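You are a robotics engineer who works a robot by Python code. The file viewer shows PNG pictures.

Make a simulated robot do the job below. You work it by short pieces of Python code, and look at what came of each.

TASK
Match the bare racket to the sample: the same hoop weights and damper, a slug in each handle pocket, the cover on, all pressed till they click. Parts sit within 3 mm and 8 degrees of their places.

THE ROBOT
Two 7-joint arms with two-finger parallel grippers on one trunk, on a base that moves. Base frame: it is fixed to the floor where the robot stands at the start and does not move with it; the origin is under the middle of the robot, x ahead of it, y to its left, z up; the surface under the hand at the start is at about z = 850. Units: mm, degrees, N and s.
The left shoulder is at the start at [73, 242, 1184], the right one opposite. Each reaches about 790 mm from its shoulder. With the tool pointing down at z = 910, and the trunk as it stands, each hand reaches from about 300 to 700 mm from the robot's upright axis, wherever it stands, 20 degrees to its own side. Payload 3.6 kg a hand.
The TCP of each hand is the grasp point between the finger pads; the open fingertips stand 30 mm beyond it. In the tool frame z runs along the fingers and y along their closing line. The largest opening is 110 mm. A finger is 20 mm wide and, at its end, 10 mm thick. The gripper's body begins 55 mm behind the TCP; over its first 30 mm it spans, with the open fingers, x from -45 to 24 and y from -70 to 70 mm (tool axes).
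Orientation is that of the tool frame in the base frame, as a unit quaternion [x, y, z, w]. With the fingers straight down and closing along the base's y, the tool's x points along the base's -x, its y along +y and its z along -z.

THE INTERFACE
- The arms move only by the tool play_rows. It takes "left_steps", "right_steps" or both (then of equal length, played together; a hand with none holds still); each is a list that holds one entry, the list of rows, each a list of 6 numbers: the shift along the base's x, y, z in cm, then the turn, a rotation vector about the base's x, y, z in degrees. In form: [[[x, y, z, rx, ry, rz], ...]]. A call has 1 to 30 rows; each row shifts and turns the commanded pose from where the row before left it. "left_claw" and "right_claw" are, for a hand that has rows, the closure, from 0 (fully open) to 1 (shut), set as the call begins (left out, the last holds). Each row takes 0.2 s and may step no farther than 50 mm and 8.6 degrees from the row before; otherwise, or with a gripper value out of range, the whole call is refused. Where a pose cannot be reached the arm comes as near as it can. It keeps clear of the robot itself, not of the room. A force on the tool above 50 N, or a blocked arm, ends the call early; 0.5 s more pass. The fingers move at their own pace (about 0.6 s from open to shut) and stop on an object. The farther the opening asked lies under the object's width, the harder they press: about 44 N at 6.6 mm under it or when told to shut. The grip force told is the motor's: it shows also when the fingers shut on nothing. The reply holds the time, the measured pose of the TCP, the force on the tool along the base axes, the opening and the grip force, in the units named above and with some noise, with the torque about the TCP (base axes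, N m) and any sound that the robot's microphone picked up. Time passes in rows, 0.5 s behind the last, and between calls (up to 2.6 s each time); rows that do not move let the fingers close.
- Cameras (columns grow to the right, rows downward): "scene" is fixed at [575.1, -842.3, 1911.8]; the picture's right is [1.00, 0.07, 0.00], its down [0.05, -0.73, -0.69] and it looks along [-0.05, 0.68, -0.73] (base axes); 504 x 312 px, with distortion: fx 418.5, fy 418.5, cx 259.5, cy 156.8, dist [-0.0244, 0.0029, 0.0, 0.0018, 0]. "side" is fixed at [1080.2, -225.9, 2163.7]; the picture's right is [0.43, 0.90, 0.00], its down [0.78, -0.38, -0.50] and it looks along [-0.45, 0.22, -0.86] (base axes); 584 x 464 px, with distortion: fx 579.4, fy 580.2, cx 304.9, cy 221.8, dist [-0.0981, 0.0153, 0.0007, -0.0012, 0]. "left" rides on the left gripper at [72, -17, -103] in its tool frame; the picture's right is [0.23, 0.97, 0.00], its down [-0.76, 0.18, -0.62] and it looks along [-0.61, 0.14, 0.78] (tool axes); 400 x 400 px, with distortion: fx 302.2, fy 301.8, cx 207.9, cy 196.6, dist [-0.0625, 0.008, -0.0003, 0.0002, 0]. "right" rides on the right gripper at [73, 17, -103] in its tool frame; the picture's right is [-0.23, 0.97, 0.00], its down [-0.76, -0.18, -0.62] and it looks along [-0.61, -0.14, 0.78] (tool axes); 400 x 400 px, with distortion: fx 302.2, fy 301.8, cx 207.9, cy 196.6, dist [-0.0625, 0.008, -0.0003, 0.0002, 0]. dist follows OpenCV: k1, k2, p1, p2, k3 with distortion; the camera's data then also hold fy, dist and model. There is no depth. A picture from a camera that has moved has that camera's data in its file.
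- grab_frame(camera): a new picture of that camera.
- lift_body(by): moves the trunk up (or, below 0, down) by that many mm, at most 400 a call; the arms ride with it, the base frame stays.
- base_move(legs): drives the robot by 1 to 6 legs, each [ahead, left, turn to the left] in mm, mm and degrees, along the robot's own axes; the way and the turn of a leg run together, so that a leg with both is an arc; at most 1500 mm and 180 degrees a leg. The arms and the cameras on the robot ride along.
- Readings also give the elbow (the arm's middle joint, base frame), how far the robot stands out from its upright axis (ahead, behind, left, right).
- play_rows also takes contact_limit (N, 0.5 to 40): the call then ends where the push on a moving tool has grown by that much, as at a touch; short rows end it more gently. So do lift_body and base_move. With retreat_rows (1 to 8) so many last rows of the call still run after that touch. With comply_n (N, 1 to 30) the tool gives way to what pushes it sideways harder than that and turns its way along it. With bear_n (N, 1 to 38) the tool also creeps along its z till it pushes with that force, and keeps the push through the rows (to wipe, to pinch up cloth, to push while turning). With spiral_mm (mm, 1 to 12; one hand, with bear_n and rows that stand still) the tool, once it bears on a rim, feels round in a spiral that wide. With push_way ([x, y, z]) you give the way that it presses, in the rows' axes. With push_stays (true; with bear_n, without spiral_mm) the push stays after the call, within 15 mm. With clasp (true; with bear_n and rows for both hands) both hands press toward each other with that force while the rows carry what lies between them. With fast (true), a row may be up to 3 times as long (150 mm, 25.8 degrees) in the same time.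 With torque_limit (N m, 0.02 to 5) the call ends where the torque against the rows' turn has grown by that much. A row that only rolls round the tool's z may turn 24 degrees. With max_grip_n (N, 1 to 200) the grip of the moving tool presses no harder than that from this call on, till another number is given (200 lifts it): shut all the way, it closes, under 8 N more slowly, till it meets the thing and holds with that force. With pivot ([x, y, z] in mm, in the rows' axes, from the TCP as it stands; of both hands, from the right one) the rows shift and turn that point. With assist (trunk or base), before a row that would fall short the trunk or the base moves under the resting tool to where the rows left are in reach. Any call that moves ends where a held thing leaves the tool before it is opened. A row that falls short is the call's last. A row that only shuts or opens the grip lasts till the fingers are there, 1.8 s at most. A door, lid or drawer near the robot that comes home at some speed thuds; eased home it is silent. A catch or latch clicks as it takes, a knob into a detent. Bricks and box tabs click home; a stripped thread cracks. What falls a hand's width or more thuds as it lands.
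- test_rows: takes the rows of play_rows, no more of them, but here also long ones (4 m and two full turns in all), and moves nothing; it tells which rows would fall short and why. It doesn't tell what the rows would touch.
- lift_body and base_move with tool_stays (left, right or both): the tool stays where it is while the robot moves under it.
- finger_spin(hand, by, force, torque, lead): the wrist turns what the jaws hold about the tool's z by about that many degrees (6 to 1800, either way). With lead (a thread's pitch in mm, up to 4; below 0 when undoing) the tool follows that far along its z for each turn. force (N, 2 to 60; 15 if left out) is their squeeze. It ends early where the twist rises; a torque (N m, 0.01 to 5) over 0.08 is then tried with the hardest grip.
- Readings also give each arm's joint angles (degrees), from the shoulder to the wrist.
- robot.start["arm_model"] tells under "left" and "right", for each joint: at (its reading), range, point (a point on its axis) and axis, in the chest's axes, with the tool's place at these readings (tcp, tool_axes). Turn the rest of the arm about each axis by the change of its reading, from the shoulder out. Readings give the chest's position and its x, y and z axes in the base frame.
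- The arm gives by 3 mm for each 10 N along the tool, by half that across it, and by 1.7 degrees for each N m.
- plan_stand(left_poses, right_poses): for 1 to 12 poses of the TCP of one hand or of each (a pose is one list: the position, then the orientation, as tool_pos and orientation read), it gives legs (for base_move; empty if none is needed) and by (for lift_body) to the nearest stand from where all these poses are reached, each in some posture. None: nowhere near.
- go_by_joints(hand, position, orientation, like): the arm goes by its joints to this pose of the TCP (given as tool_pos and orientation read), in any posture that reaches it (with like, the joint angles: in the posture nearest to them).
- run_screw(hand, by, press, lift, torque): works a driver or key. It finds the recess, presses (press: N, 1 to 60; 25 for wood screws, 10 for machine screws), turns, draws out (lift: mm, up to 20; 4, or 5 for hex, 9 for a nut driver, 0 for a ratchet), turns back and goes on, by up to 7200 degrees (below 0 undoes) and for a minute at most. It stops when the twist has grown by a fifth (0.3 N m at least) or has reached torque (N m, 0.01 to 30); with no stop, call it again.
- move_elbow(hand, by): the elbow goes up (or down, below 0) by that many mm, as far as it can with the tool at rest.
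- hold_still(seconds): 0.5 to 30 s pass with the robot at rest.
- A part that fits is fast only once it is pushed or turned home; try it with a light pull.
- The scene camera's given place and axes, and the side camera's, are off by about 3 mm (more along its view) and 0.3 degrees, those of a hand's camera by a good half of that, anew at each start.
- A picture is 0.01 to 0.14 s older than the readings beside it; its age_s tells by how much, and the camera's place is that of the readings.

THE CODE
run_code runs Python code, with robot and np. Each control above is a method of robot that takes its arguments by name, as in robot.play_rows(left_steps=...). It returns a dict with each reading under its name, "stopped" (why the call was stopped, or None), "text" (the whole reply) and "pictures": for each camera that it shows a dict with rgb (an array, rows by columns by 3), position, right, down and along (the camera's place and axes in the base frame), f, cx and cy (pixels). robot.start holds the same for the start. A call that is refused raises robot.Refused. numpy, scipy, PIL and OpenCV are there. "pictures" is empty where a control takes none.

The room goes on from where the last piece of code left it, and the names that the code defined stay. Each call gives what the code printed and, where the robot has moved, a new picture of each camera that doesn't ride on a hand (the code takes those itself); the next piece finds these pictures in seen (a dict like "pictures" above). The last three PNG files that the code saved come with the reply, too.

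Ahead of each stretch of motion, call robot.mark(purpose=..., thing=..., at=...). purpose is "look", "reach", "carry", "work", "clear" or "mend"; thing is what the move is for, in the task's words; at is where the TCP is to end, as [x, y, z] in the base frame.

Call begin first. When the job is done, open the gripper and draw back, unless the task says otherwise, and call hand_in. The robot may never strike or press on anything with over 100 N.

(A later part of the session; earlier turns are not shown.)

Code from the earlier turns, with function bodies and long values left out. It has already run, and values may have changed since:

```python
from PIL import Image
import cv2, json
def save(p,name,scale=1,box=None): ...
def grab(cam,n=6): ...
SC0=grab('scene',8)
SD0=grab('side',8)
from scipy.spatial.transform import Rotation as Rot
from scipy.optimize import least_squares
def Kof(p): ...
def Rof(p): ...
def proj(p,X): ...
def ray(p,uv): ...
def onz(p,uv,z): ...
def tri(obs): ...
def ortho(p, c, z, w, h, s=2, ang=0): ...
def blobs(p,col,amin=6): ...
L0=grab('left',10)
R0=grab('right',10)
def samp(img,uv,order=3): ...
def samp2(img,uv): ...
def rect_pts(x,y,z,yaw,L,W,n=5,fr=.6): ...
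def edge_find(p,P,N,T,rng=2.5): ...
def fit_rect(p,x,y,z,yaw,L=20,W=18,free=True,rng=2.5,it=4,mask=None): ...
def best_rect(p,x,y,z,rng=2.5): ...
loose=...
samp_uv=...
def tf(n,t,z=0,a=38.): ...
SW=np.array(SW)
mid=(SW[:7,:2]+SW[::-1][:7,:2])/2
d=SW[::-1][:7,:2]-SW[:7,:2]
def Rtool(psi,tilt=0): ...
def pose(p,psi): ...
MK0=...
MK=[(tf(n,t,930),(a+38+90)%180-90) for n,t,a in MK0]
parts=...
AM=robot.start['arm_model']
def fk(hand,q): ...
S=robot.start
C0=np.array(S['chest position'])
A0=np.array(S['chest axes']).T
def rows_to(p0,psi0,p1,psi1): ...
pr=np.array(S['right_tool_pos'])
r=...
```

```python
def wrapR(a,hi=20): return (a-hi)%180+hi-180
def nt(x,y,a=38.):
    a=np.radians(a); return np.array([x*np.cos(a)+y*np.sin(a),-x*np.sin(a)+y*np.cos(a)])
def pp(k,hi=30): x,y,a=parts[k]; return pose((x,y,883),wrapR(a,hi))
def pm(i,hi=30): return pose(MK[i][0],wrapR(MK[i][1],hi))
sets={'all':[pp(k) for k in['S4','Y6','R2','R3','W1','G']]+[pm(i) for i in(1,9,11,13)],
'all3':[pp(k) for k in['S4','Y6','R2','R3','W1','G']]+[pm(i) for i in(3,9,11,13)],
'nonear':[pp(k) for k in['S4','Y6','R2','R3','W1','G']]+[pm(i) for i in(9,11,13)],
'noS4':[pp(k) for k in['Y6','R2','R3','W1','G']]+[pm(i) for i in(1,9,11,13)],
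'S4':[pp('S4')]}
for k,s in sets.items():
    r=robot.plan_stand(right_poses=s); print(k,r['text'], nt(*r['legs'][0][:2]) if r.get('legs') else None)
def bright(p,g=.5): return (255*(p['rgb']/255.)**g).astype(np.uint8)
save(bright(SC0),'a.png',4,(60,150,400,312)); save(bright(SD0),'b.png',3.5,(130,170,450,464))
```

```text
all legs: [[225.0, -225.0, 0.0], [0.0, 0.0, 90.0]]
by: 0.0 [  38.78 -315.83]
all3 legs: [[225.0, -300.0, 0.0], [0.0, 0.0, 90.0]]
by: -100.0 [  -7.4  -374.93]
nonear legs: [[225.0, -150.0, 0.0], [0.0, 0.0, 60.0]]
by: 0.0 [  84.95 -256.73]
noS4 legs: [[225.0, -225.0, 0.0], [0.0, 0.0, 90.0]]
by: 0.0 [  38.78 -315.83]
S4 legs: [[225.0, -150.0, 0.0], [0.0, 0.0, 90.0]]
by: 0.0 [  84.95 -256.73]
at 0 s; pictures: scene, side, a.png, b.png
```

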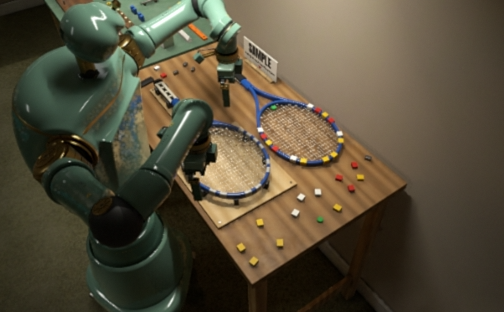

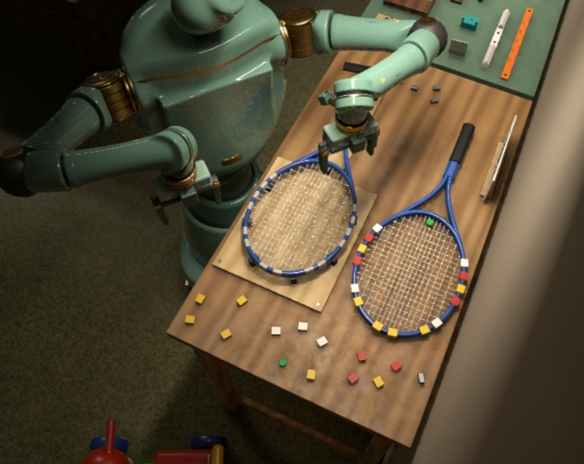

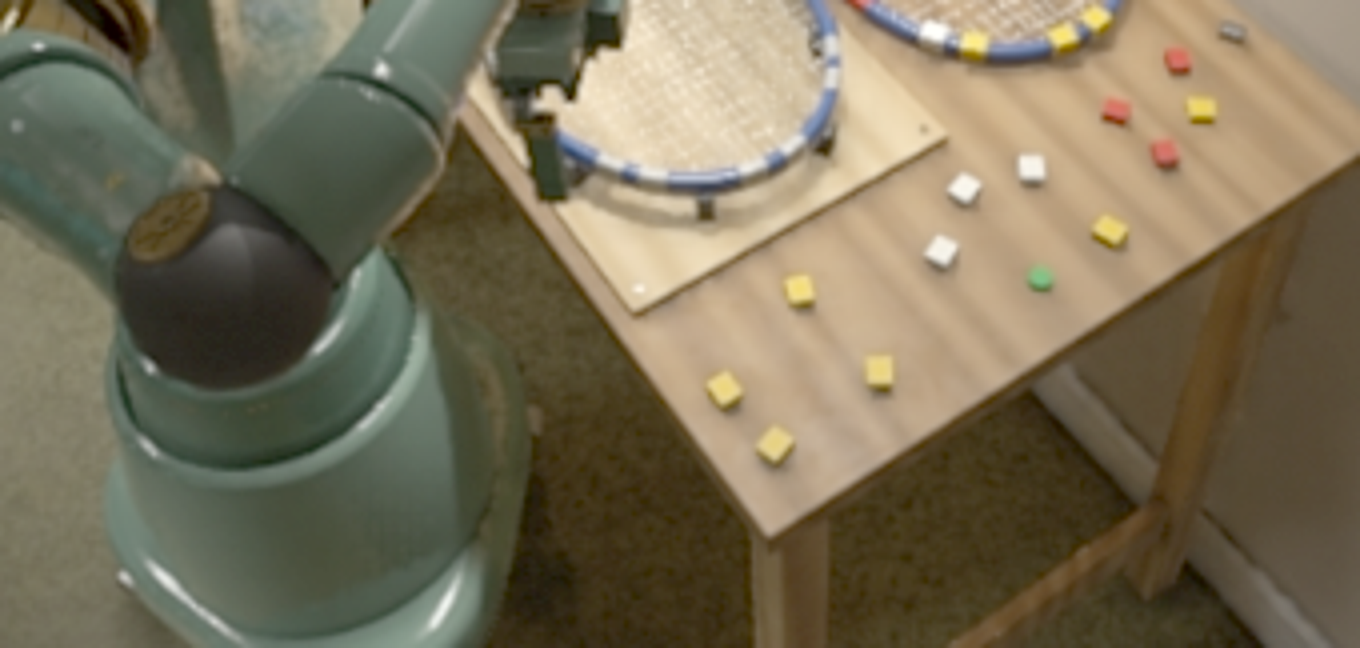

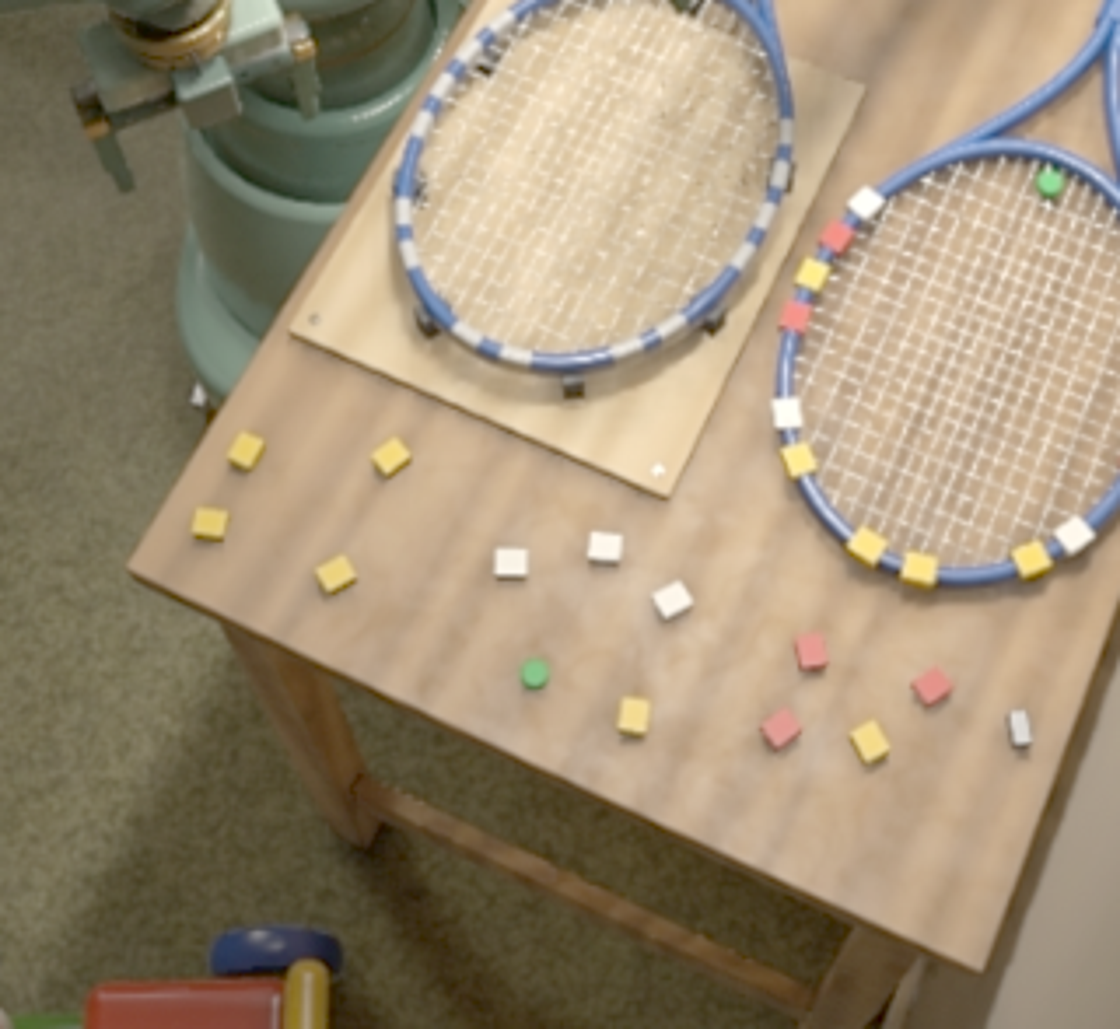

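```python
IM={'SC0':('scene',SC0),'SD0':('side',SD0),'L0':('left',L0),'R0':('right',R0)}
OBS=[]  # (image, point name, uv, sigma)
PT={}; YAW={}; ZG={}
for k,uv in loose.items():
    X=onz(SD0,uv,866); v,e=best_rect(SD0,X[0],X[1],866); PT[k]=np.r_[v[:2],866]; YAW[k]=v[2]; ZG[k]='zt'
    OBS.append(('SD0',k,proj(SD0,PT[k]),.12))
for i,v in enumerate(SW):
    k='s%d'%i; PT[k]=np.r_[v[:2],880]; YAW[k]=v[2]; ZG[k]='zs'; OBS.append(('SD0',k,proj(SD0,PT[k]),.15))
def add_rect(im,k,off=(0,0),z=None,sig=.15,rng=2.5,p=None):
    p=IM[im][1] if p is None else p; X=PT[k]; z=X[2] if z is None else z
    v,e,E=fit_rect(p,X[0]+off[0],X[1]+off[1],z,YAW[k],21,18,True,rng)
    print(im,k,v,round(e,2),np.round(E[2].reshape(4,5).mean(1)))
    OBS.append((im,k,proj(p,np.r_[v[:2],z]),max(sig,e*1.5)))
    return v
for k in['Y1','Y2','Y3','Y4','W1','W2']: add_rect('R0',k,(-.5,1),864)
for i in range(6): add_rect('L0','s%d'%i,(-3,-2),878)
for k in PT: add_rect('SC0',k,(-4,3) if k[0]!='s' else (-4,2),sig=.25,rng=1.8)
```

```text
R0 Y1 [ 477.66 -216.94  -50.51   21.01   17.72] 0.05 [137. 113. 149. 201.]
R0 Y2 [ 525.17 -128.14  -74.86   20.81   17.88] 0.08 [152. 104. 107. 192.]
R0 Y3 [ 517.39 -258.01   57.59   20.8    17.58] 0.09 [109. 111. 195.  88.]
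R0 Y4 [ 587.85 -193.94  -84.07   20.78   17.84] 0.08 [131.  80.  99. 165.]
R0 W1 [648.04 -23.16  58.63  21.35  17.91] 0.07 [206. 182. 308. 199.]
R0 W2 [631.23 -84.79  64.2   21.    17.91] 0.07 [221. 158. 313. 151.]
L0 s0 [496.08 256.89 -70.35  21.47  18.59] 0.2 [125.  99. 109. 139.]
L0 s1 [510.57 224.18 -62.26  21.23  18.23] 0.17 [53. 34. 54. 69.]
L0 s2 [530.4  193.6  -52.46  21.79  18.46] 0.06 [ 93.  85.  95. 104.]
L0 s3 [554.43 166.71 -44.13  22.17  18.21] 0.33 [56. 33. 49. 66.]
L0 s4 [617.28 126.38 -21.51  22.18  18.41] 0.06 [147. 130. 111. 131.]
L0 s5 [650.84 117.45  -8.12  22.41  18.12] 0.14 [91. 71. 81. 72.]
SC0 Y1 [ 474.05 -214.46  -51.48   21.75   17.94] 0.05 [146.  71.  83. 126.]
SC0 Y2 [ 521.45 -125.3   -74.29   21.98   17.72] 0.05 [150.  69.  77.  98.]
SC0 Y3 [ 513.7  -255.56   57.04   21.23   18.37] 0.05 [ 55.  67. 129. 135.]
SC0 Y4 [ 584.14 -191.17  -85.81   22.97   17.61] 0.04 [133.  79.  57.  60.]
SC0 Y5 [756.31 -52.36 -32.65  21.31  19.14] 0.04 [119.  60.  66. 149.]
SC0 Y6 [838.18  77.56   1.17  22.    18.91] 0.05 [ 61.  63.  72. 122.]
SC0 R1 [769.22  71.19 -13.59  22.3   17.86] 0.15 [39. 40. 30. 85.]
SC0 R2 [821.5  131.33 -85.63  21.6   21.76] 0.36 [77. 29. 34. 66.]
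SC0 R3 [805.63  29.71 -82.06  20.56  16.37] 0.08 [74. 29. 34. 43.]
SC0 W1 [644.02 -19.78  57.52  22.38  18.67] 0.06 [125. 143. 200. 191.]
SC0 W2 [627.02 -81.67  63.24  22.07  18.32] 0.04 [120. 130. 200. 196.]
SC0 W3 [697.16   4.49 -87.97  22.73  19.19] 0.02 [198. 133. 107. 150.]
SC0 s0 [494.26 265.17 -73.31  23.1   19.37] 0.13 [177. 149. 149. 179.]
SC0 s1 [509.74 232.51 -63.7   48.46  17.23] 0.31 [111.  49. 174.  62.]
SC0 s2 [528.34 202.15 -51.55  23.12  18.79] 0.11 [118.  75. 127. 151.]
SC0 s3 [553.23 173.8  -40.86  22.35  17.99] 0.12 [ 59.  34.  48. 108.]
SC0 s4 [616.37 134.23 -20.77  21.56  19.77] 0.09 [131. 157. 132. 208.]
SC0 s5 [650.52 125.07  -8.91  21.4   20.09] 0.15 [ 99.  69.  97. 162.]
SC0 s6 [724.54 137.6   27.29  23.13  18.79] 0.12 [101. 102. 112. 161.]
SC0 s7 [753.28 160.8   47.5   23.22  18.75] 0.06 [112.  76. 126. 151.]
SC0 s8 [780.96 230.78  94.02  24.1   18.68] 0.08 [110.  76. 113.  84.]
SC0 s9 [778.85 266.65 -76.77  22.75  19.41] 0.03 [176. 150. 152. 137.]
SC0 s10 [751.44 336.68 -53.95  22.15  18.47] 0.19 [53. 36. 45. 68.]
SC0 s11 [730.11 367.21 -46.54  22.63  20.28] 0.1 [106.  78.  95. 110.]
SC0 s12 [709.24 386.55 -48.2   33.63  17.61] 0.3 [93. 41. 43. 62.]
SC0 s13 [675.14 414.16 -31.82  22.55  20.71] 0.14 [145. 159. 137. 137.]
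at 0 s; pictures: none, as the robot has not moved
```

```python
OBS=[o for o in OBS if not(o[0]=='SC0' and o[1] in('s1','s12','R2','s10','s3','R1','R3'))]
CAL={c:np.zeros(6) for c in('scene','side','left','right')}
def corr(p,cam,c=None,extra=None):
    c=CAL[cam] if c is None else c; q=dict(p); R=Rof(p)
    pos=p['position']+R.T@c[:3]; R=(R.T@Rot.from_rotvec(np.radians(c[3:])).as_matrix()).T
    if extra is not None:
        pos=pos+extra[:3]; R=(Rot.from_rotvec(np.radians(extra[3:6])).as_matrix()@R.T).T
    q['position']=pos; q['right'],q['down'],q['along']=R; return q
ZV=dict(zt=865.,zs=879.); EX={}; ZPRI={}
def BA(verbose=True):
    names=sorted({o[1] for o in OBS}); cams=list(CAL); zs=list(ZV); hims=sorted({o[0] for o in OBS if IM[o[0]][0] in('left','right')})
    idx={}; x0=[]
    def add(k,v): idx[k]=slice(len(x0),len(x0)+len(v)); x0.extend(v)
    for c in cams: add(('c',c),CAL[c])
    for z in zs: add(('z',z),[ZV[z]])
    for h in hims: add(('e',h),EX.get(h,np.zeros(6)))
    for k in names: add(('p',k),PT[k][:2] if k in ZG else PT[k])
    by={}
    for o in OBS: by.setdefault(o[0],[]).append(o)
    def P(x,k): return np.r_[x[idx['p',k]],x[idx['z',ZG[k]]]] if k in ZG else x[idx['p',k]]
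    def res(x,det=False):
        r=[]; D={}
        for im,os in by.items():
            cam,p=IM[im]; q=corr(p,cam,x[idx['c',cam]],x[idx['e',im]] if im in hims else None)
            e=proj(q,np.array([P(x,o[1]) for o in os]))-np.array([o[2] for o in os]); D[im]=e
            r.append((e/np.array([o[3] for o in os])[:,None]).ravel())
        if det: return D
        for c in cams: r.append(x[idx['c',c]]/(np.array([3,3,5,.3,.3,.3]) if c in('scene','side') else np.array([1.6,1.6,2,.17,.17,.17])))
        for h in hims: r.append(x[idx['e',h]]/np.array([.3,.3,.3,.04,.04,.04]))
        for z,(v,s) in ZPRI.items(): r.append((x[idx['z',z]]-v)/s)
        r.append(np.concatenate([(x[idx['p',k]]-np.array(x0)[idx['p',k]])/200 for k in names]))
        return np.concatenate(r)
    s=least_squares(res,np.array(x0,float),loss='soft_l1',f_scale=2,max_nfev=25); x=s.x
    cov=np.linalg.pinv(s.jac.T@s.jac); sd=np.sqrt(np.diag(cov))
    for c in cams: CAL[c]=x[idx['c',c]].copy()
    for z in zs: ZV[z]=float(x[idx['z',z]][0])
    for h in hims: EX[h]=x[idx['e',h]].copy()
    for k in names: PT[k]=P(x,k)
    if verbose:
        for c in cams: print(c,CAL[c],sd[idx['c',c]])
        print({z:(round(ZV[z],2),round(sd[idx['z',z]][0],2)) for z in zs})
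        print({im:round(float(np.sqrt((e**2).mean())),2) for im,e in res(x,True).items()})
    return {k:sd[idx['p',k]] for k in names}
sd=BA()
for k in PT: print(k,PT[k],sd[k])
```

```text
scene [-0.03  0.25  0.   -0.22  0.13  0.03] [2.48 2.57 3.47 0.11 0.11 0.13]
side [-0.77  0.42  2.43  0.01  0.   -0.07] [2.67 2.7  3.65 0.12 0.11 0.12]
left [ 0.74  0.99  0.41 -0.11  0.11 -0.12] [1.44 1.44 1.62 0.16 0.16 0.14]
right [-0.82 -0.38 -0.34  0.08 -0.06  0.03] [1.36 1.37 1.47 0.15 0.14 0.11]
{'zt': (862.97, np.float64(2.12)), 'zs': (877.91, np.float64(2.25))}
{'SD0': 0.03, 'R0': 0.04, 'L0': 0.05, 'SC0': 0.07}
Y1 [ 476.77 -218.13  862.97] [1.44 1.45]
Y2 [ 524.43 -129.04  862.97] [1.45 1.37]
Y3 [ 516.49 -259.25  862.97] [1.5  1.53]
Y4 [ 587.   -195.08  862.97] [1.56 1.46]
Y5 [759.51 -56.94 862.97] [1.84 1.46]
Y6 [841.4   72.56 862.97] [2.06 1.6 ]
R1 [771.54  67.2  862.97] [1.91 1.55]
R2 [826.72 127.27 862.97] [2.06 1.66]
R3 [808.2   25.11 862.97] [1.97 1.53]
W1 [647.6  -24.13 862.97] [1.65 1.42]
W2 [630.39 -85.8  862.97] [1.61 1.4 ]
W3 [700.46   0.32 862.97] [1.74 1.46]
s0 [497.79 258.68 877.91] [1.58 1.77]
s1 [512.35 225.96 877.91] [1.57 1.68]
s2 [532.36 195.38 877.91] [1.55 1.6 ]
s3 [556.36 168.51 877.91] [1.6  1.59]
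s4 [619.83 128.25 877.91] [1.66 1.53]
s5 [653.57 119.46 877.91] [1.71 1.53]
s6 [727.77 131.52 877.91] [1.83 1.58]
s7 [757.   155.19 877.91] [1.9  1.64]
s8 [784.25 225.41 877.91] [2.   1.79]
s9 [782.49 260.27 877.91] [2.02 1.86]
s10 [755.07 330.14 877.91] [2.03 2.02]
s11 [733.97 359.53 877.91] [2.02 2.09]
s12 [708.39 385.83 877.91] [2.   2.15]
s13 [679.16 406.6  877.91] [1.98 2.19]
at 0 s; pictures: none, as the robot has not moved
```

```python
def cim(k): cam,p=IM[k]; return corr(p,cam,None,EX.get(k))
def R2(a): a=np.radians(a); return np.array([[np.cos(a),-np.sin(a)],[np.sin(a),np.cos(a)]])
# racket frame: x across (to the far side), y along to the handle; origin at the middle of marks 2 and 11
SP=np.array([PT['s%d'%i][:2] for i in range(14)])
def lay(h): h=h.reshape(7,2); return np.r_[h*[-1,1],h[::-1]]
def rs(x): return np.r_[(lay(x[3:])@R2(x[2]).T+x[:2]-SP).ravel(),x[3+5]*10]
h0=((SP[::-1][:7]-[633,277])@R2(39)).ravel()
s=least_squares(rs,np.r_[633,277,39,h0]); SPOSE=s.x[:3]; LAY=lay(s.x[3:]); print(SPOSE,LAY[7:],np.abs(s.fun).max())
# ellipse
f=least_squares(lambda e:(np.hypot(LAY[:,0]/e[0],(LAY[:,1]-e[2])/e[1])-1)*150,[130,170,0]); ELL=f.x; print(ELL,f.fun)
def tang(P): 
    t=np.c_[-(P[:,1]-ELL[2])/ELL[1]**2,P[:,0]/ELL[0]**2]; return t/np.linalg.norm(t,axis=1)[:,None]
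TAN=tang(LAY); TA=np.degrees(np.arctan2(TAN[:,1],TAN[:,0]))
print((TA+SPOSE[2]+90)%180-90); print(SW[:,2])
def marks(rp): return LAY@R2(rp[2]).T+rp[:2], TA+rp[2]
RP=np.r_[tf(366,-160)[:2],39.,903.]
def mark_edges(rp,ids):
    C,A=marks(rp); P=[];N=[];T=[]
    for i in ids:
        e=np.array([np.cos(np.radians(A[i])),np.sin(np.radians(A[i])),0]); f=np.array([-e[1],e[0],0])
        for sg in(-1,1):
            P.append(np.r_[C[i],rp[3]]+sg*e*10.6); N.append(sg*e); T.append(f)
    return np.array(P),np.array(N),np.array(T)
def sil_edges(rp,ids,p,hw=6.,hh=12.):
    C,A=marks(rp); P=[];N=[];T=[]
    for i in ids:
        e=np.array([np.cos(np.radians(A[i])),np.sin(np.radians(A[i])),0]); f=np.array([-e[1],e[0],0])
        c=np.r_[C[i],rp[3]-hh]; v=c-p['position']; n=np.cross(v,e); n/=np.linalg.norm(n)
        if n[2]<0:n=-n
        for sg in(1,-1):
            a,b=sg*n@f,sg*n[2]; d=np.hypot(hw*a,hh*b)
            P.append(c+f*hw*hw*a/d+np.array([0,0,hh*hh*b/d])); N.append(sg*n); T.append(e)
    return np.array(P),np.array(N),np.array(T)
def overlay(p,pts,name,scale=4,box=None,col=(255,0,0)):
    im=cv2.resize(p['rgb'],None,fx=scale,fy=scale,interpolation=cv2.INTER_CUBIC)
    for j,ps in enumerate(pts if isinstance(pts,list) else [pts]):
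        for u in ps:
            cv2.circle(im,(int(((u[0]+.5)*scale-.5)*16),int(((u[1]+.5)*scale-.5)*16)),32,[(255,0,0),(0,255,0),(255,0,255),(0,255,255)][j%4],-1,cv2.LINE_AA,4)
    if box: im=im[int(box[1]*scale):int(box[3]*scale),int(box[0]*scale):int(box[2]*scale)]
    if name: Image.fromarray(im).save(name)
    return im
vis={'SD0':range(14),'L0':[10,11,12,13],'R0':[4,5],'SC0':[4,5,6,7,8,9,10,11,12]}
for it in range(4):
    D={k:edge_find(cim(k),*mark_edges(RP,ids),rng=3 if k in('L0','R0') else 2) for k,ids in vis.items()}
    def rs(x): return np.concatenate([((proj(cim(k),mark_edges(x,ids)[0])-D[k][0])*D[k][1]).sum(1) for k,ids in vis.items()])
    s=least_squares(rs,RP,loss='soft_l1',f_scale=.2); RP=s.x; print(RP,np.sqrt(np.mean(s.fun**2)))
print(s.fun)
for k,nm,sc,box in[('SD0','a.png',7,(230,140,370,290)),('L0','b.png',8,(110,70,240,160)),('R0','c.png',8,(290,0,360,100))]:
    p=cim(k); overlay(p,[proj(p,mark_edges(RP,vis[k])[0]),proj(p,sil_edges(RP,vis[k],p)[0])],nm,sc,box)
```

```text
[633.24 277.52  39.14] [[  18.81 -172.95]
 [  84.11 -135.58]
 [ 104.75 -107.45]
 [ 128.07  -36.05]
 [ 129.99   -0.  ]
 [ 126.48   36.45]
 [ 117.02   71.01]] 0.3045507540457493
[130.44 170.29  -4.94] [ 0.28 -0.05 -0.46 -0.19  0.54  0.32 -0.44 -0.44  0.32  0.54 -0.19 -0.46 -0.05  0.28]
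[-71.71 -61.73 -52.14 -42.75 -21.    -8.52  28.34  49.94  86.8  -80.72 -58.97 -49.58 -39.99 -30.01]
[-70.27 -58.68 -50.84 -42.16 -21.14  -7.4   28.71  49.56  85.89 -81.21 -60.89 -48.92 -42.68 -31.98]
[387.65  96.39  39.17 906.01] 0.6206919670149289
[387.73  95.77  39.24 906.87] 0.25267471028563554
[387.72  95.73  39.25 906.86] 0.255995424880419
[387.72  95.73  39.24 906.85] 0.2555049320852422
[ 0.04 -0.14 -0.08 -0.18 -0.11  0.04 -0.02 -0.17 -0.31  0.2  -0.28  0.05 -0.2  -0.06 -0.07  0.01 -0.62 -0.21  0.41 -0.26 -0.19  0.03 -0.18 -0.01 -0.28  0.06
 -0.12  0.02 -0.34 -0.19 -0.02 -0.2  -0.16 -0.16  0.07 -0.06  0.76  0.8   0.66  0.   -0.4  -0.1  -0.24  0.14  0.03 -0.13 -0.18 -0.18 -0.03 -0.22 -0.05 -0.25
 -0.23 -0.11 -0.13  0.11 -0.29  0.23]
at 0 s; pictures: a.png, b.png, c.png
```

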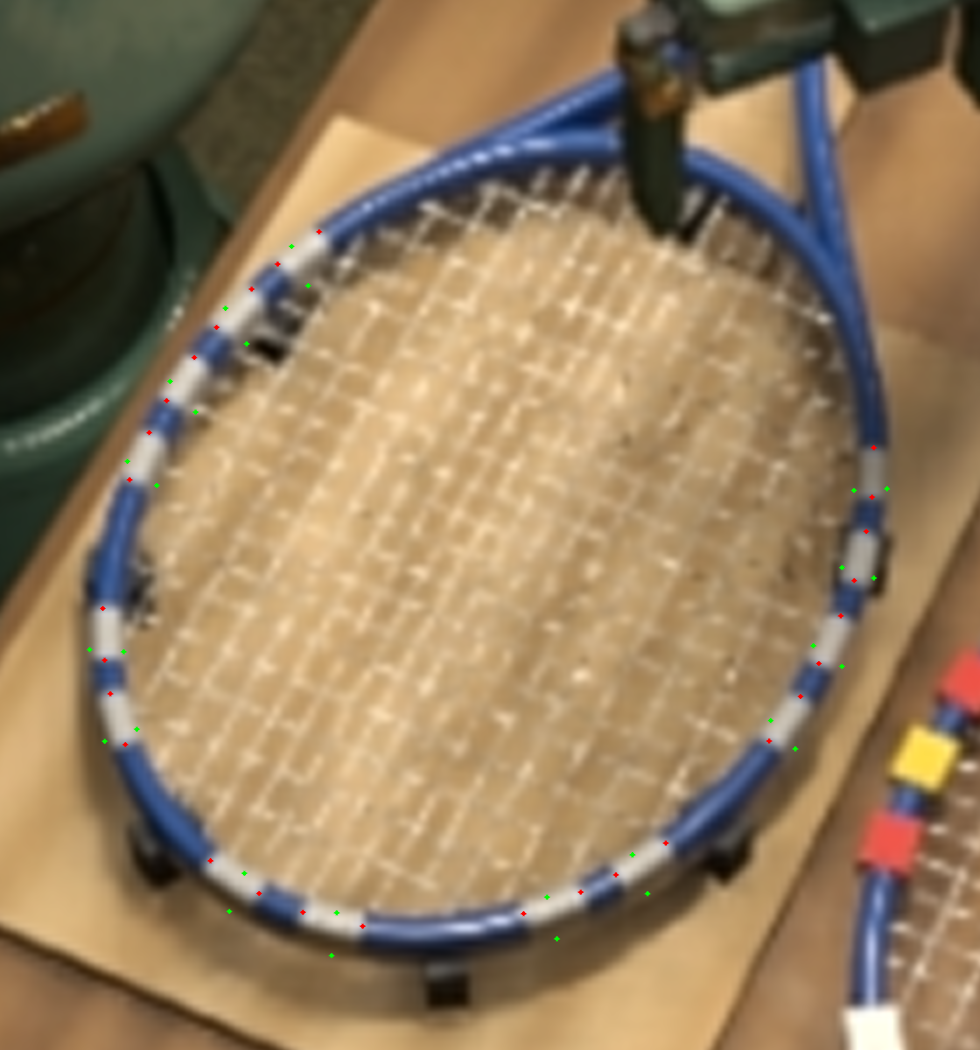

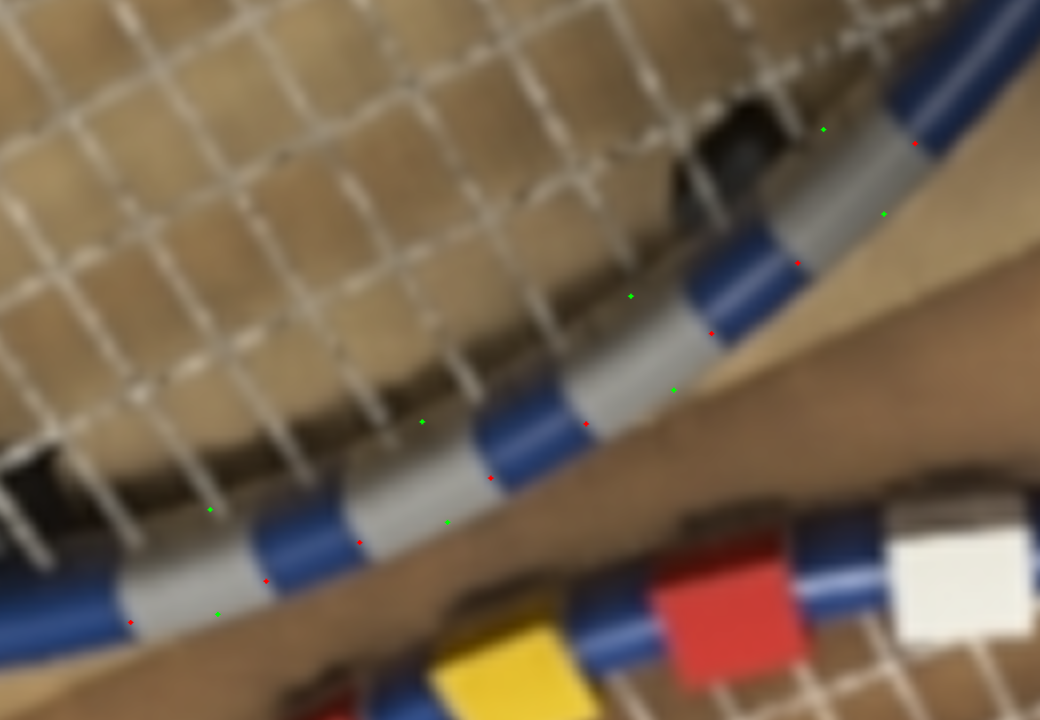

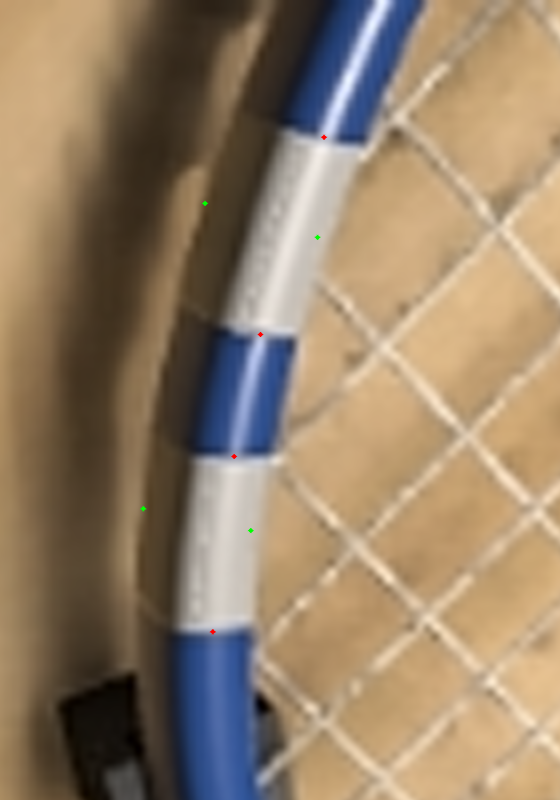

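```python
sc=cim('SC0'); sdc=cim('SD0')
for nm,uv in[('W4',(156.4,67.5)),('R4',(163.2,74.6))]:
    X=onz(sc,uv,863); print(nm,X,nt(X[0],X[1],39.2),best_rect(sc,X[0],X[1],863,1.6))
for nm,uv in[('S1',(414.2,87.3)),('S2',(436.3,87.3)),('S3',(434,100.2))]:
    X=onz(sdc,uv,860); print(nm,X,nt(X[0],X[1],39.2))
pl=np.array(S['left_tool_pos'])
for nm,p in[('R4',(52,596,883)),('W4',(11,649,883))]:
    for a in(0,45,90,135,180):
        r=robot.test_rows(left_steps=[rows_to(pl,0,(250,500,1020),a/2)+rows_to(np.array((250,500,1020)),a/2,p,a)]); print(nm,a,r['text'][:200])
C,A=marks(RP)
for i in(0,1,3,12,13):
    for a in((A[i]+90)%180-90,(A[i]+90)%180+90):
        r=robot.test_rows(left_steps=[rows_to(pl,0,np.r_[C[i],930],a)]); print(i,C[i],round(a),r['text'][:200])
```

```text
W4 [ 24.21 629.04 863.  ] [416.33 472.17] (array([ 22.67, 633.84,  48.53,  21.99,  19.85]), np.float64(0.09474272499924953))
R4 [ 65.46 580.39 863.  ] [417.55 408.39] (array([ 66.07, 575.51,  11.97,  29.56,   0.25]), np.float64(0.3007210059037907))
S1 [110.94 609.9  860.  ] [471.45 402.52]
S2 [139.58 671.71 860.  ] [532.71 432.32]
S3 [181.1  636.76 860.  ] [542.8  378.99]
R4 0 every row is in reach
R4 45 every row is in reach
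R4 90 every row is in reach
R4 135 every row is in reach
R4 180 every row is in reach
W4 0 every row is in reach
W4 45 every row is in reach
W4 90 every row is in reach
W4 135 every row is in reach
W4 180 every row is in reach
0 [252.17  76.69] -72 every row is in reach
0 [252.17  76.69] 108 left hand would fall short: row 1 (row 1: joint 3, 7 at its end (1 is at the shoulder); short by 60.0 mm and 25.0 degrees; another posture of the arm reaches the last pose; with assist the robot looks
1 [266.71  43.94] -62 every row is in reach
1 [266.71  43.94] 118 left hand would fall short: row 1 (row 1: joint 2, 5, 7 at its end (1 is at the shoulder); short by 19.0 mm and 8.0 degrees; another posture of the arm reaches the last pose; with assist the robot loo
3 [311.34 -13.22] -43 every row is in reach
3 [311.34 -13.22] 137 left hand would fall short: row 1 (row 1: joint 5, 7 at its end (1 is at the shoulder); short by 64.0 mm and 30.0 degrees; another posture of the arm reaches the last pose; with assist the robot looks
12 [462.61 203.97] -40 every row is in reach
12 [462.61 203.97] 140 left hand would fall short: row 1 (row 1: joint 3, 7 at its end (1 is at the shoulder); short by 52.0 mm and 40.0 degrees; another posture of the arm reaches the last pose; with assist the robot looks
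13 [433.42 224.75] -30 every row is in reach
13 [433.42 224.75] 150 left hand would fall short: row 1 (row 1: joint 3, 7 at its end (1 is at the shoulder); short by 63.0 mm and 53.0 degrees; another posture of the arm reaches the last pose; with assist the robot looks
at 0 s; pictures: scene, side
```

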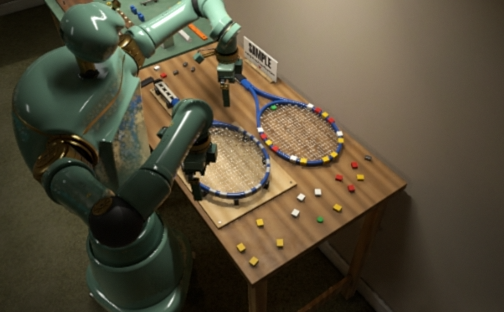

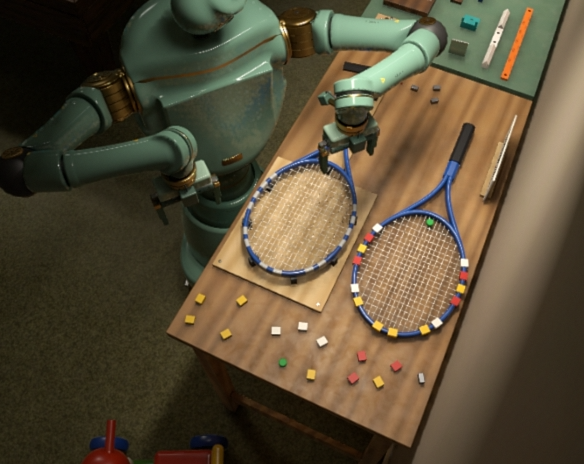

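```python
ST=dict(robot.start)
def upd(r):
    for k,v in r.items():
        if k not in('pictures',): ST[k]=v
    return r
def pos(h): return np.array(ST[h+'_tool_pos'],float)
def ori(h): return Rot.from_quat(ST[h+'_orientation'])
def psi_of(R): x=R.as_matrix()[:,0]; return np.degrees(np.arctan2(-x[1],-x[0]))
PSI={'left':0.,'right':0.}
def cur_psi(h): a=psi_of(ori(h)); return a+360*np.round((PSI[h]-a)/360)
def claw(gap): return float(np.clip(1-gap/110,0,1))
def make_rows(h,wps,vmax=42.,wmax=7.8,rad=45.,acc=16.,start=None,nmin=2):
    """wps: list of [x,y,z,psi]; corners are rounded; speed eases in and out"""
    p0=np.r_[pos(h),cur_psi(h)] if start is None else np.array(start,float)
    k=vmax/wmax; W=np.array([p0]+[list(w) for w in wps],float)*[1,1,1,k]
    def nrm(d): return np.maximum(np.linalg.norm(d[...,:3],axis=-1),np.abs(d[...,3]))
    pts=[W[0]]
    for i in range(1,len(W)-1):
        a,b,c=W[i-1],W[i],W[i+1]; la,lc=nrm(a-b),nrm(c-b)
        fa=min(rad/max(la,1e-6),.5 if i>1 else .7); fc=min(rad/max(lc,1e-6),.5 if i<len(W)-2 else .7)
        A=b+(a-b)*fa; Cc=b+(c-b)*fc
        for t in np.linspace(0,1,12): pts.append((1-t)**2*A+2*t*(1-t)*b+t*t*Cc)
    pts.append(W[-1]); pts=np.array(pts); s=np.r_[0,np.cumsum(nrm(np.diff(pts,axis=0))+1e-9)]; Ltot=s[-1]
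    n=nmin
    while True:
        i=np.arange(n)+.5; v=np.minimum(np.minimum(i,n-i)*acc*1.0+acc*.15,vmax)
        if v.sum()>=Ltot: break
        n+=1
    ss=np.r_[0,np.cumsum(v)]/v.sum()*Ltot
    Q=np.stack([np.interp(ss,s,pts[:,j]) for j in range(4)],1)/[1,1,1,k]
    d=np.diff(Q,axis=0); rows=np.c_[d[:,:3]/10,np.zeros((n,2)),d[:,3]]
    if start is None:
        e=(Rtool(p0[3])*ori(h).inv()).as_rotvec(degrees=True)   # lean to take out
        if np.linalg.norm(e)>.12:
            for j in range(n): rows[j,3:]+=Rot.from_euler('z',Q[j,3]-p0[3],degrees=True).apply(e)/n
    return rows.tolist()
def show(h,r):
    e=(ori(h)*Rtool(cur_psi(h)).inv()).as_rotvec(degrees=True)
    extra=[l for l in r['text'].split('\n') if not l.startswith(('left_','right_','time','trunk','robot x','stands','chest'))]
    print('t%.1f'%r['time'],h,pos(h),'psi %.1f'%cur_psi(h),'lean',e[:2],'F',r[h+'_contact_force'],'T',r[h+'_torque'],'gap',r[h+'_finger_gap'],r[h+'_grasp_force'],'|',r['stopped'],extra)
def play(h,rows,gap=None,**kw):
    if gap is not None: kw[h+'_claw']=claw(gap)
    r=upd(robot.play_rows(**{h+'_steps':[rows]},**kw)); PSI[h]+=sum(x[5] for x in rows); PSI[h]=cur_psi(h); show(h,r); return r
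def go(h,wps,gap=None,test=True,kw={},**k):
    rows=make_rows(h,wps,**k)
    if test:
        t=robot.test_rows(**{h+'_steps':[rows]})['text']
        if 'every row is in reach' not in t: raise Exception(t)
    return play(h,rows,gap,**kw)
def shot(h,name,n=4):
    p=grab(h,n); p['tcp']=pos(h); p['R']=ori(h).as_matrix(); p['gap']=ST[h+'_finger_gap']; IM[name]=(h,p); return p
def mk(purpose,thing,at): robot.mark(purpose=purpose,thing=thing,at=[float(round(a,1)) for a in at[:3]])
YAW.update(Y1=-50.5,Y2=-75.3,Y3=57.,Y4=-84.2,W1=57.5,W2=64.)
X=PT['Y2']; mk('reach','yellow hoop weight',[X[0],X[1],883])
r=go('right',[[X[0],X[1],975,YAW['Y2']],[X[0],X[1],925,YAW['Y2']]],gap=38)
print(r['text'])
p=shot('right','r1'); save(p,'a.png',2.5)
```

```text
t3.7 right [ 524.4 -131.1  924.3] psi -75.1 lean [-0.04  0.32] F [0.0, -0.4, 0.1] T [-0.02, 0.0, -0.03] gap 38.3 0.0 | None ["right joints allow a turn about the tool's z of: [270.0, -100.0]"]
time: 3.7
left_tool_pos: [401.0, 207.3, 1104.5]
left_orientation: [-0.001, 1.0, 0.0, 0.0]
left_contact_force: [-0.6, 0.9, 0.1]
left_torque: [0.0, 0.01, 0.02]
left_finger_gap: 109.7
left_grasp_force: 0.1
left_joint angles: [115.5, 51.2, -88.0, 120.7, 148.2, -120.4, 112.1]
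left_elbow: [281.8, 465.2, 1246.0]
right_tool_pos: [524.4, -131.1, 924.3]
right_orientation: [0.61, 0.793, -0.002, -0.002]
right_contact_force: [0.0, -0.4, 0.1]
right_torque: [-0.02, 0.0, -0.03]
right_finger_gap: 38.3
right_grasp_force: 0.0
right_joint angles: [97.3, 28.0, -100.7, 88.6, -119.1, 94.4, -72.4]
right_elbow: [361.1, -363.7, 1171.3]
right joints allow a turn about the tool's z of: [270.0, -100.0]
trunk travel left (down, up): [-300.0, 463.0]
robot x, y, heading: [0.8, 1.8, 0.1]
stands out: [585.0, 270.0, 529.0, 433.0]
chest position: [55.2, 1.0, 1186.0]
chest axes: [[0.989, 0.0, -0.148], [0.0, 1.0, -0.0001], [0.148, 0.0001, 0.989]]
at 4 s; pictures: scene, side, a.png
```

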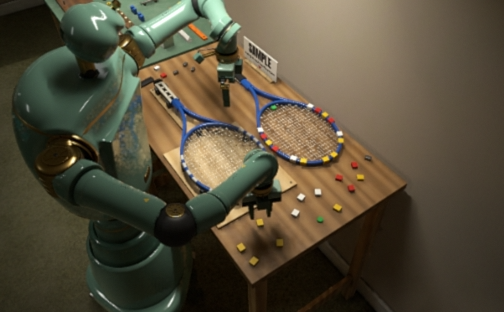

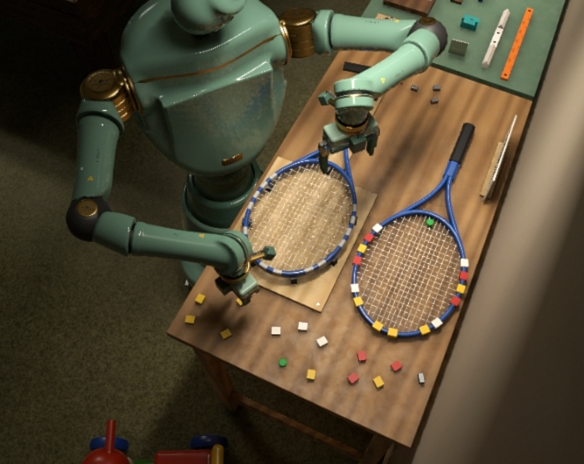

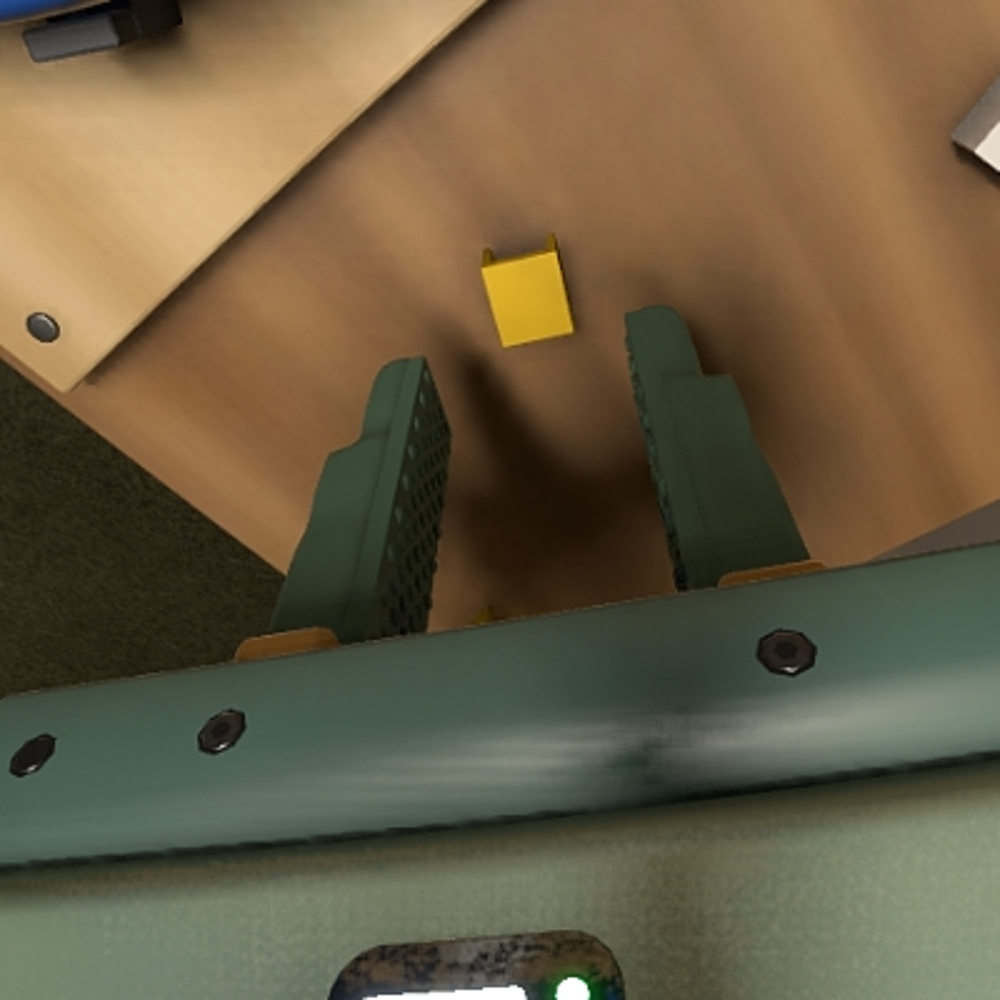

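```python
def add_rect(im,k,sig=.15,rng=4,z=None,quiet=False):
    p=cim(im); X=PT[k].copy(); z=X[2] if z is None else z
    v,e,E=fit_rect(p,X[0],X[1],z,YAW[k],21,18,True,rng)
    print(im,k,v,round(e,2),'was',X[:2],round(YAW[k],1))
    OBS.append((im,k,proj(p,np.r_[v[:2],z]),max(sig,e*1.5)))
    return v
v=add_rect('r1','Y2',rng=6)
p=IM['r1'][1]
print('cam in tool',p['R'].T@(p['position']-p['tcp']), Rof(p)@p['R'])
def t2w(p,X): return np.asarray(X,float)@p['R'].T+p['tcp']
g=p['gap']/2
F=np.array([[x,y,z] for x in(-10,10) for y in(-g,g) for z in(30,20,10,0,-10)])
overlay(p,[proj(cim('r1'),t2w(p,F)),proj(cim('r1'),rect_pts(v[0],v[1],PT['Y2'][2],v[2],v[3],v[4])[0])],'a.png',7,(130,80,310,240))
sd=BA(); print(PT['Y2'],sd['Y2'])
```

```text
r1 Y2 [ 523.38 -129.22  -74.97   20.42   17.32] 0.08 was [ 524.43 -129.04] -75.3
cam in tool [  73.8    15.58 -102.44] [[-0.23  0.97 -0.  ]
 [-0.76 -0.18 -0.62]
 [-0.61 -0.14  0.78]]
scene [-0.24  0.05  0.83 -0.21  0.12  0.05] [2.42 2.54 3.14 0.11 0.11 0.13]
side [-0.79  0.28  3.56  0.03  0.   -0.06] [2.64 2.69 3.18 0.11 0.11 0.11]
left [ 0.95  0.85  0.08 -0.1   0.11 -0.12] [1.32 1.36 1.46 0.16 0.15 0.14]
right [-0.43 -0.68 -0.72  0.09 -0.06  0.03] [0.84 1.18 1.21 0.14 0.13 0.11]
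{'zt': (863.3, np.float64(2.03)), 'zs': (878.34, np.float64(2.12))}
{'SD0': 0.03, 'R0': 0.04, 'L0': 0.05, 'SC0': 0.07, 'r1': 0.0}
[ 523.78 -128.59  863.3 ] [0.61 0.59]
at 4 s; pictures: a.png
```

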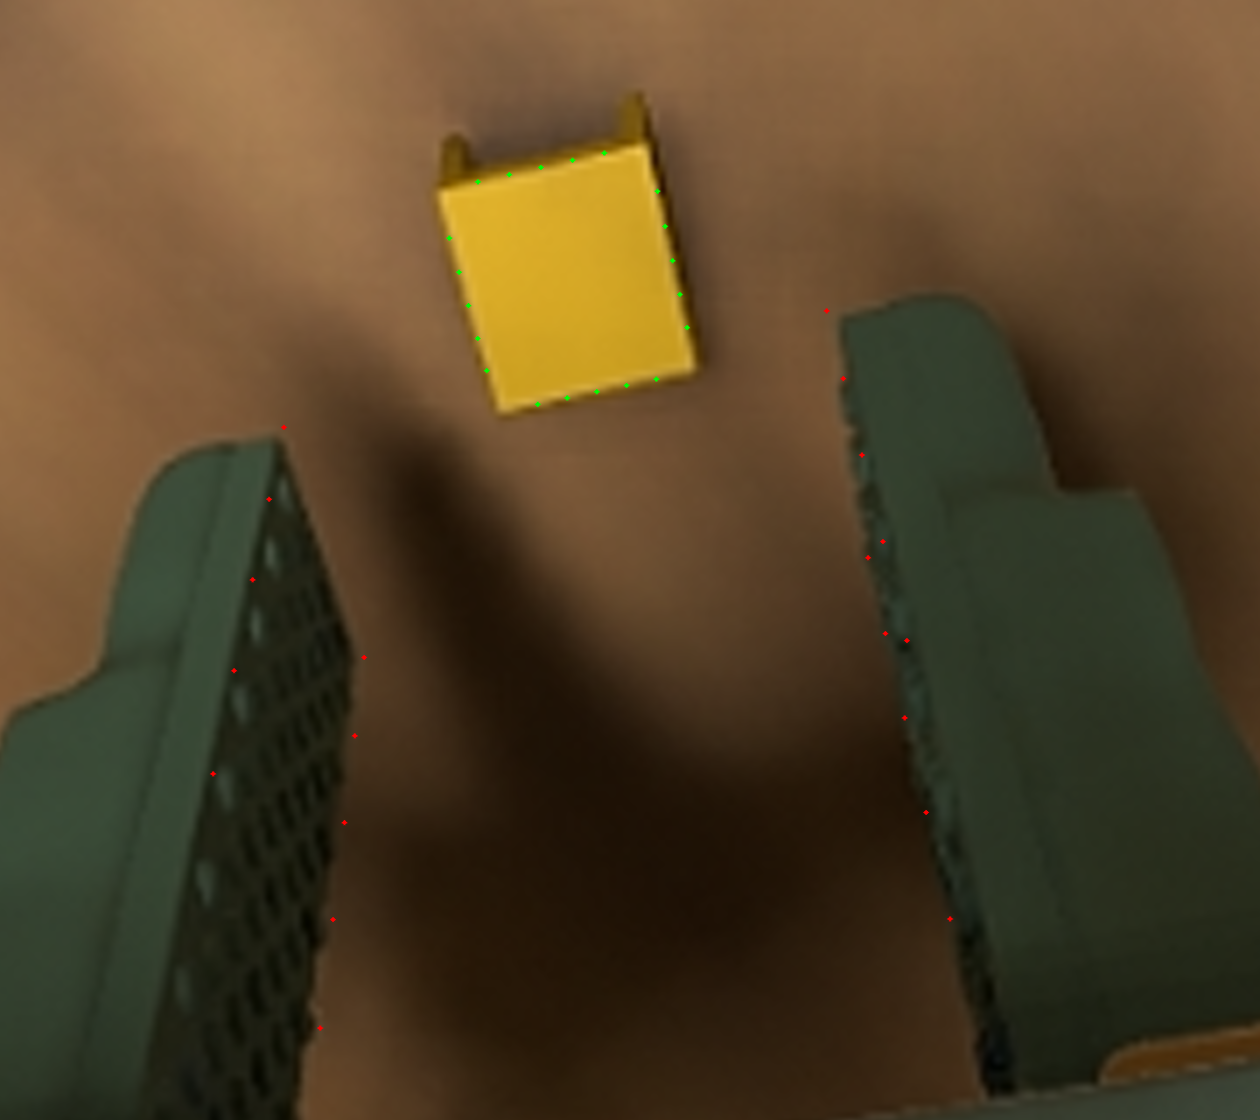

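```python
q=grab('left',1); print(q['position'],L0['position'],np.round(Rof(q)-Rof(L0),4)*1000, q['age_s'])
for k in('r1',):
    p=IM[k][1]; np.set_printoptions(precision=4); print(p['position'],p['tcp'],Rof(p)@p['R'])
print(Rof(R0)@Rot.from_quat(S['right_orientation']).as_matrix())
np.set_printoptions(precision=2)
def fkw(h):
    p,R,pts,ax=fk(h,ST[h+'_joint angles']); A=np.array(ST['chest axes']).T; return A@p+ST['chest position']
print(fkw('right'),fkw('left'))
q=grab('right',1); print(q['position'],q['age_s'])
print(ST['right_orientation'],r['right_orientation'],r['right_tool_pos'])
```

```text
[ 328.7  190.4 1207.4] [ 328.5  190.3 1207.2] [[-0.  -0.   0. ]
 [ 0.4  0.1 -0.5]
 [-0.5 -0.1 -0.4]] 0.032
[ 521.1  -55.7 1026.7] [ 524.4 -131.1  924.3] [[-0.2283  0.9736 -0.0018]
 [-0.7598 -0.1793 -0.625 ]
 [-0.6088 -0.1413  0.7806]]
[[-0.2269  0.9739 -0.0016]
 [-0.7615 -0.1784 -0.6232]
 [-0.6072 -0.1402  0.7821]]
[ 525.95 -130.12  925.23] [ 402.66  207.82 1104.36]
[ 521.1  -55.7 1026.7] 0.039
[0.61, 0.793, -0.002, -0.002] [0.61, 0.793, -0.002, -0.002] [524.4, -131.1, 924.3]
at 4 s; pictures: none, as the robot has not moved
```

```python
p=cim('r1'); X=PT['Y2']; a=np.radians(-75); e=np.array([np.cos(a),np.sin(a),0]); f=np.array([-e[1],e[0],0])
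def onplane(p,uv,P0,n):
    d=ray(p,uv)[0]; return p['position']+d*((P0-p['position'])@n)/(d@n)
def px(u,v,sc,box): return np.array([(u+.5)/sc-.5+box[0],(v+.5)/sc-.5+box[1]])
for u,v in[(447,136),(468,134),(627,95),(645,93),(440,190),(647,145)]:
    Q=onplane(p,px(u,v,7,(130,80)),X-e*10.1,e); print((Q-X)@f,Q[2])
r=go('right',[[X[0],X[1],883,-75]],test=False,acc=10)
p=shot('right','r2')
r=play('right',[[0]*6],gap=0)
p=shot('right','r3'); save(p,'a.png',7,(130,80,310,240))
for k in('r2','r3'):
    p=IM[k][1]; print(p['R'].T@(p['position']-p['tcp']))
```

```text
-8.279910976370898 851.1937498939432
-6.411665652819142 851.8832910291997
7.3432604245366075 851.3512367808034
8.867746056746714 851.8525375434225
-8.338929274478735 863.0551742389664
8.644845343826884 863.517222345136
t5.0 right [ 523.  -127.2  885.6] psi -75.2 lean [-0.05 -0.25] F [0.8, 0.0, -0.3] T [0.0, -0.01, -0.04] gap 38.3 0.0 | None ["right joints allow a turn about the tool's z of: [260.0, -100.0]"]
t5.6 right [ 523.2 -127.2  885.4] psi -75.2 lean [-0.07 -0.09] F [0.8, -0.8, -0.3] T [0.03, -0.02, -0.04] gap 17.1 44.0 | None ["right joints allow a turn about the tool's z of: [260.0, -100.0]"]
[  73.28   17.85 -102.87]
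[  73.32   17.57 -102.89]
at 6 s; pictures: scene, side, a.png
```

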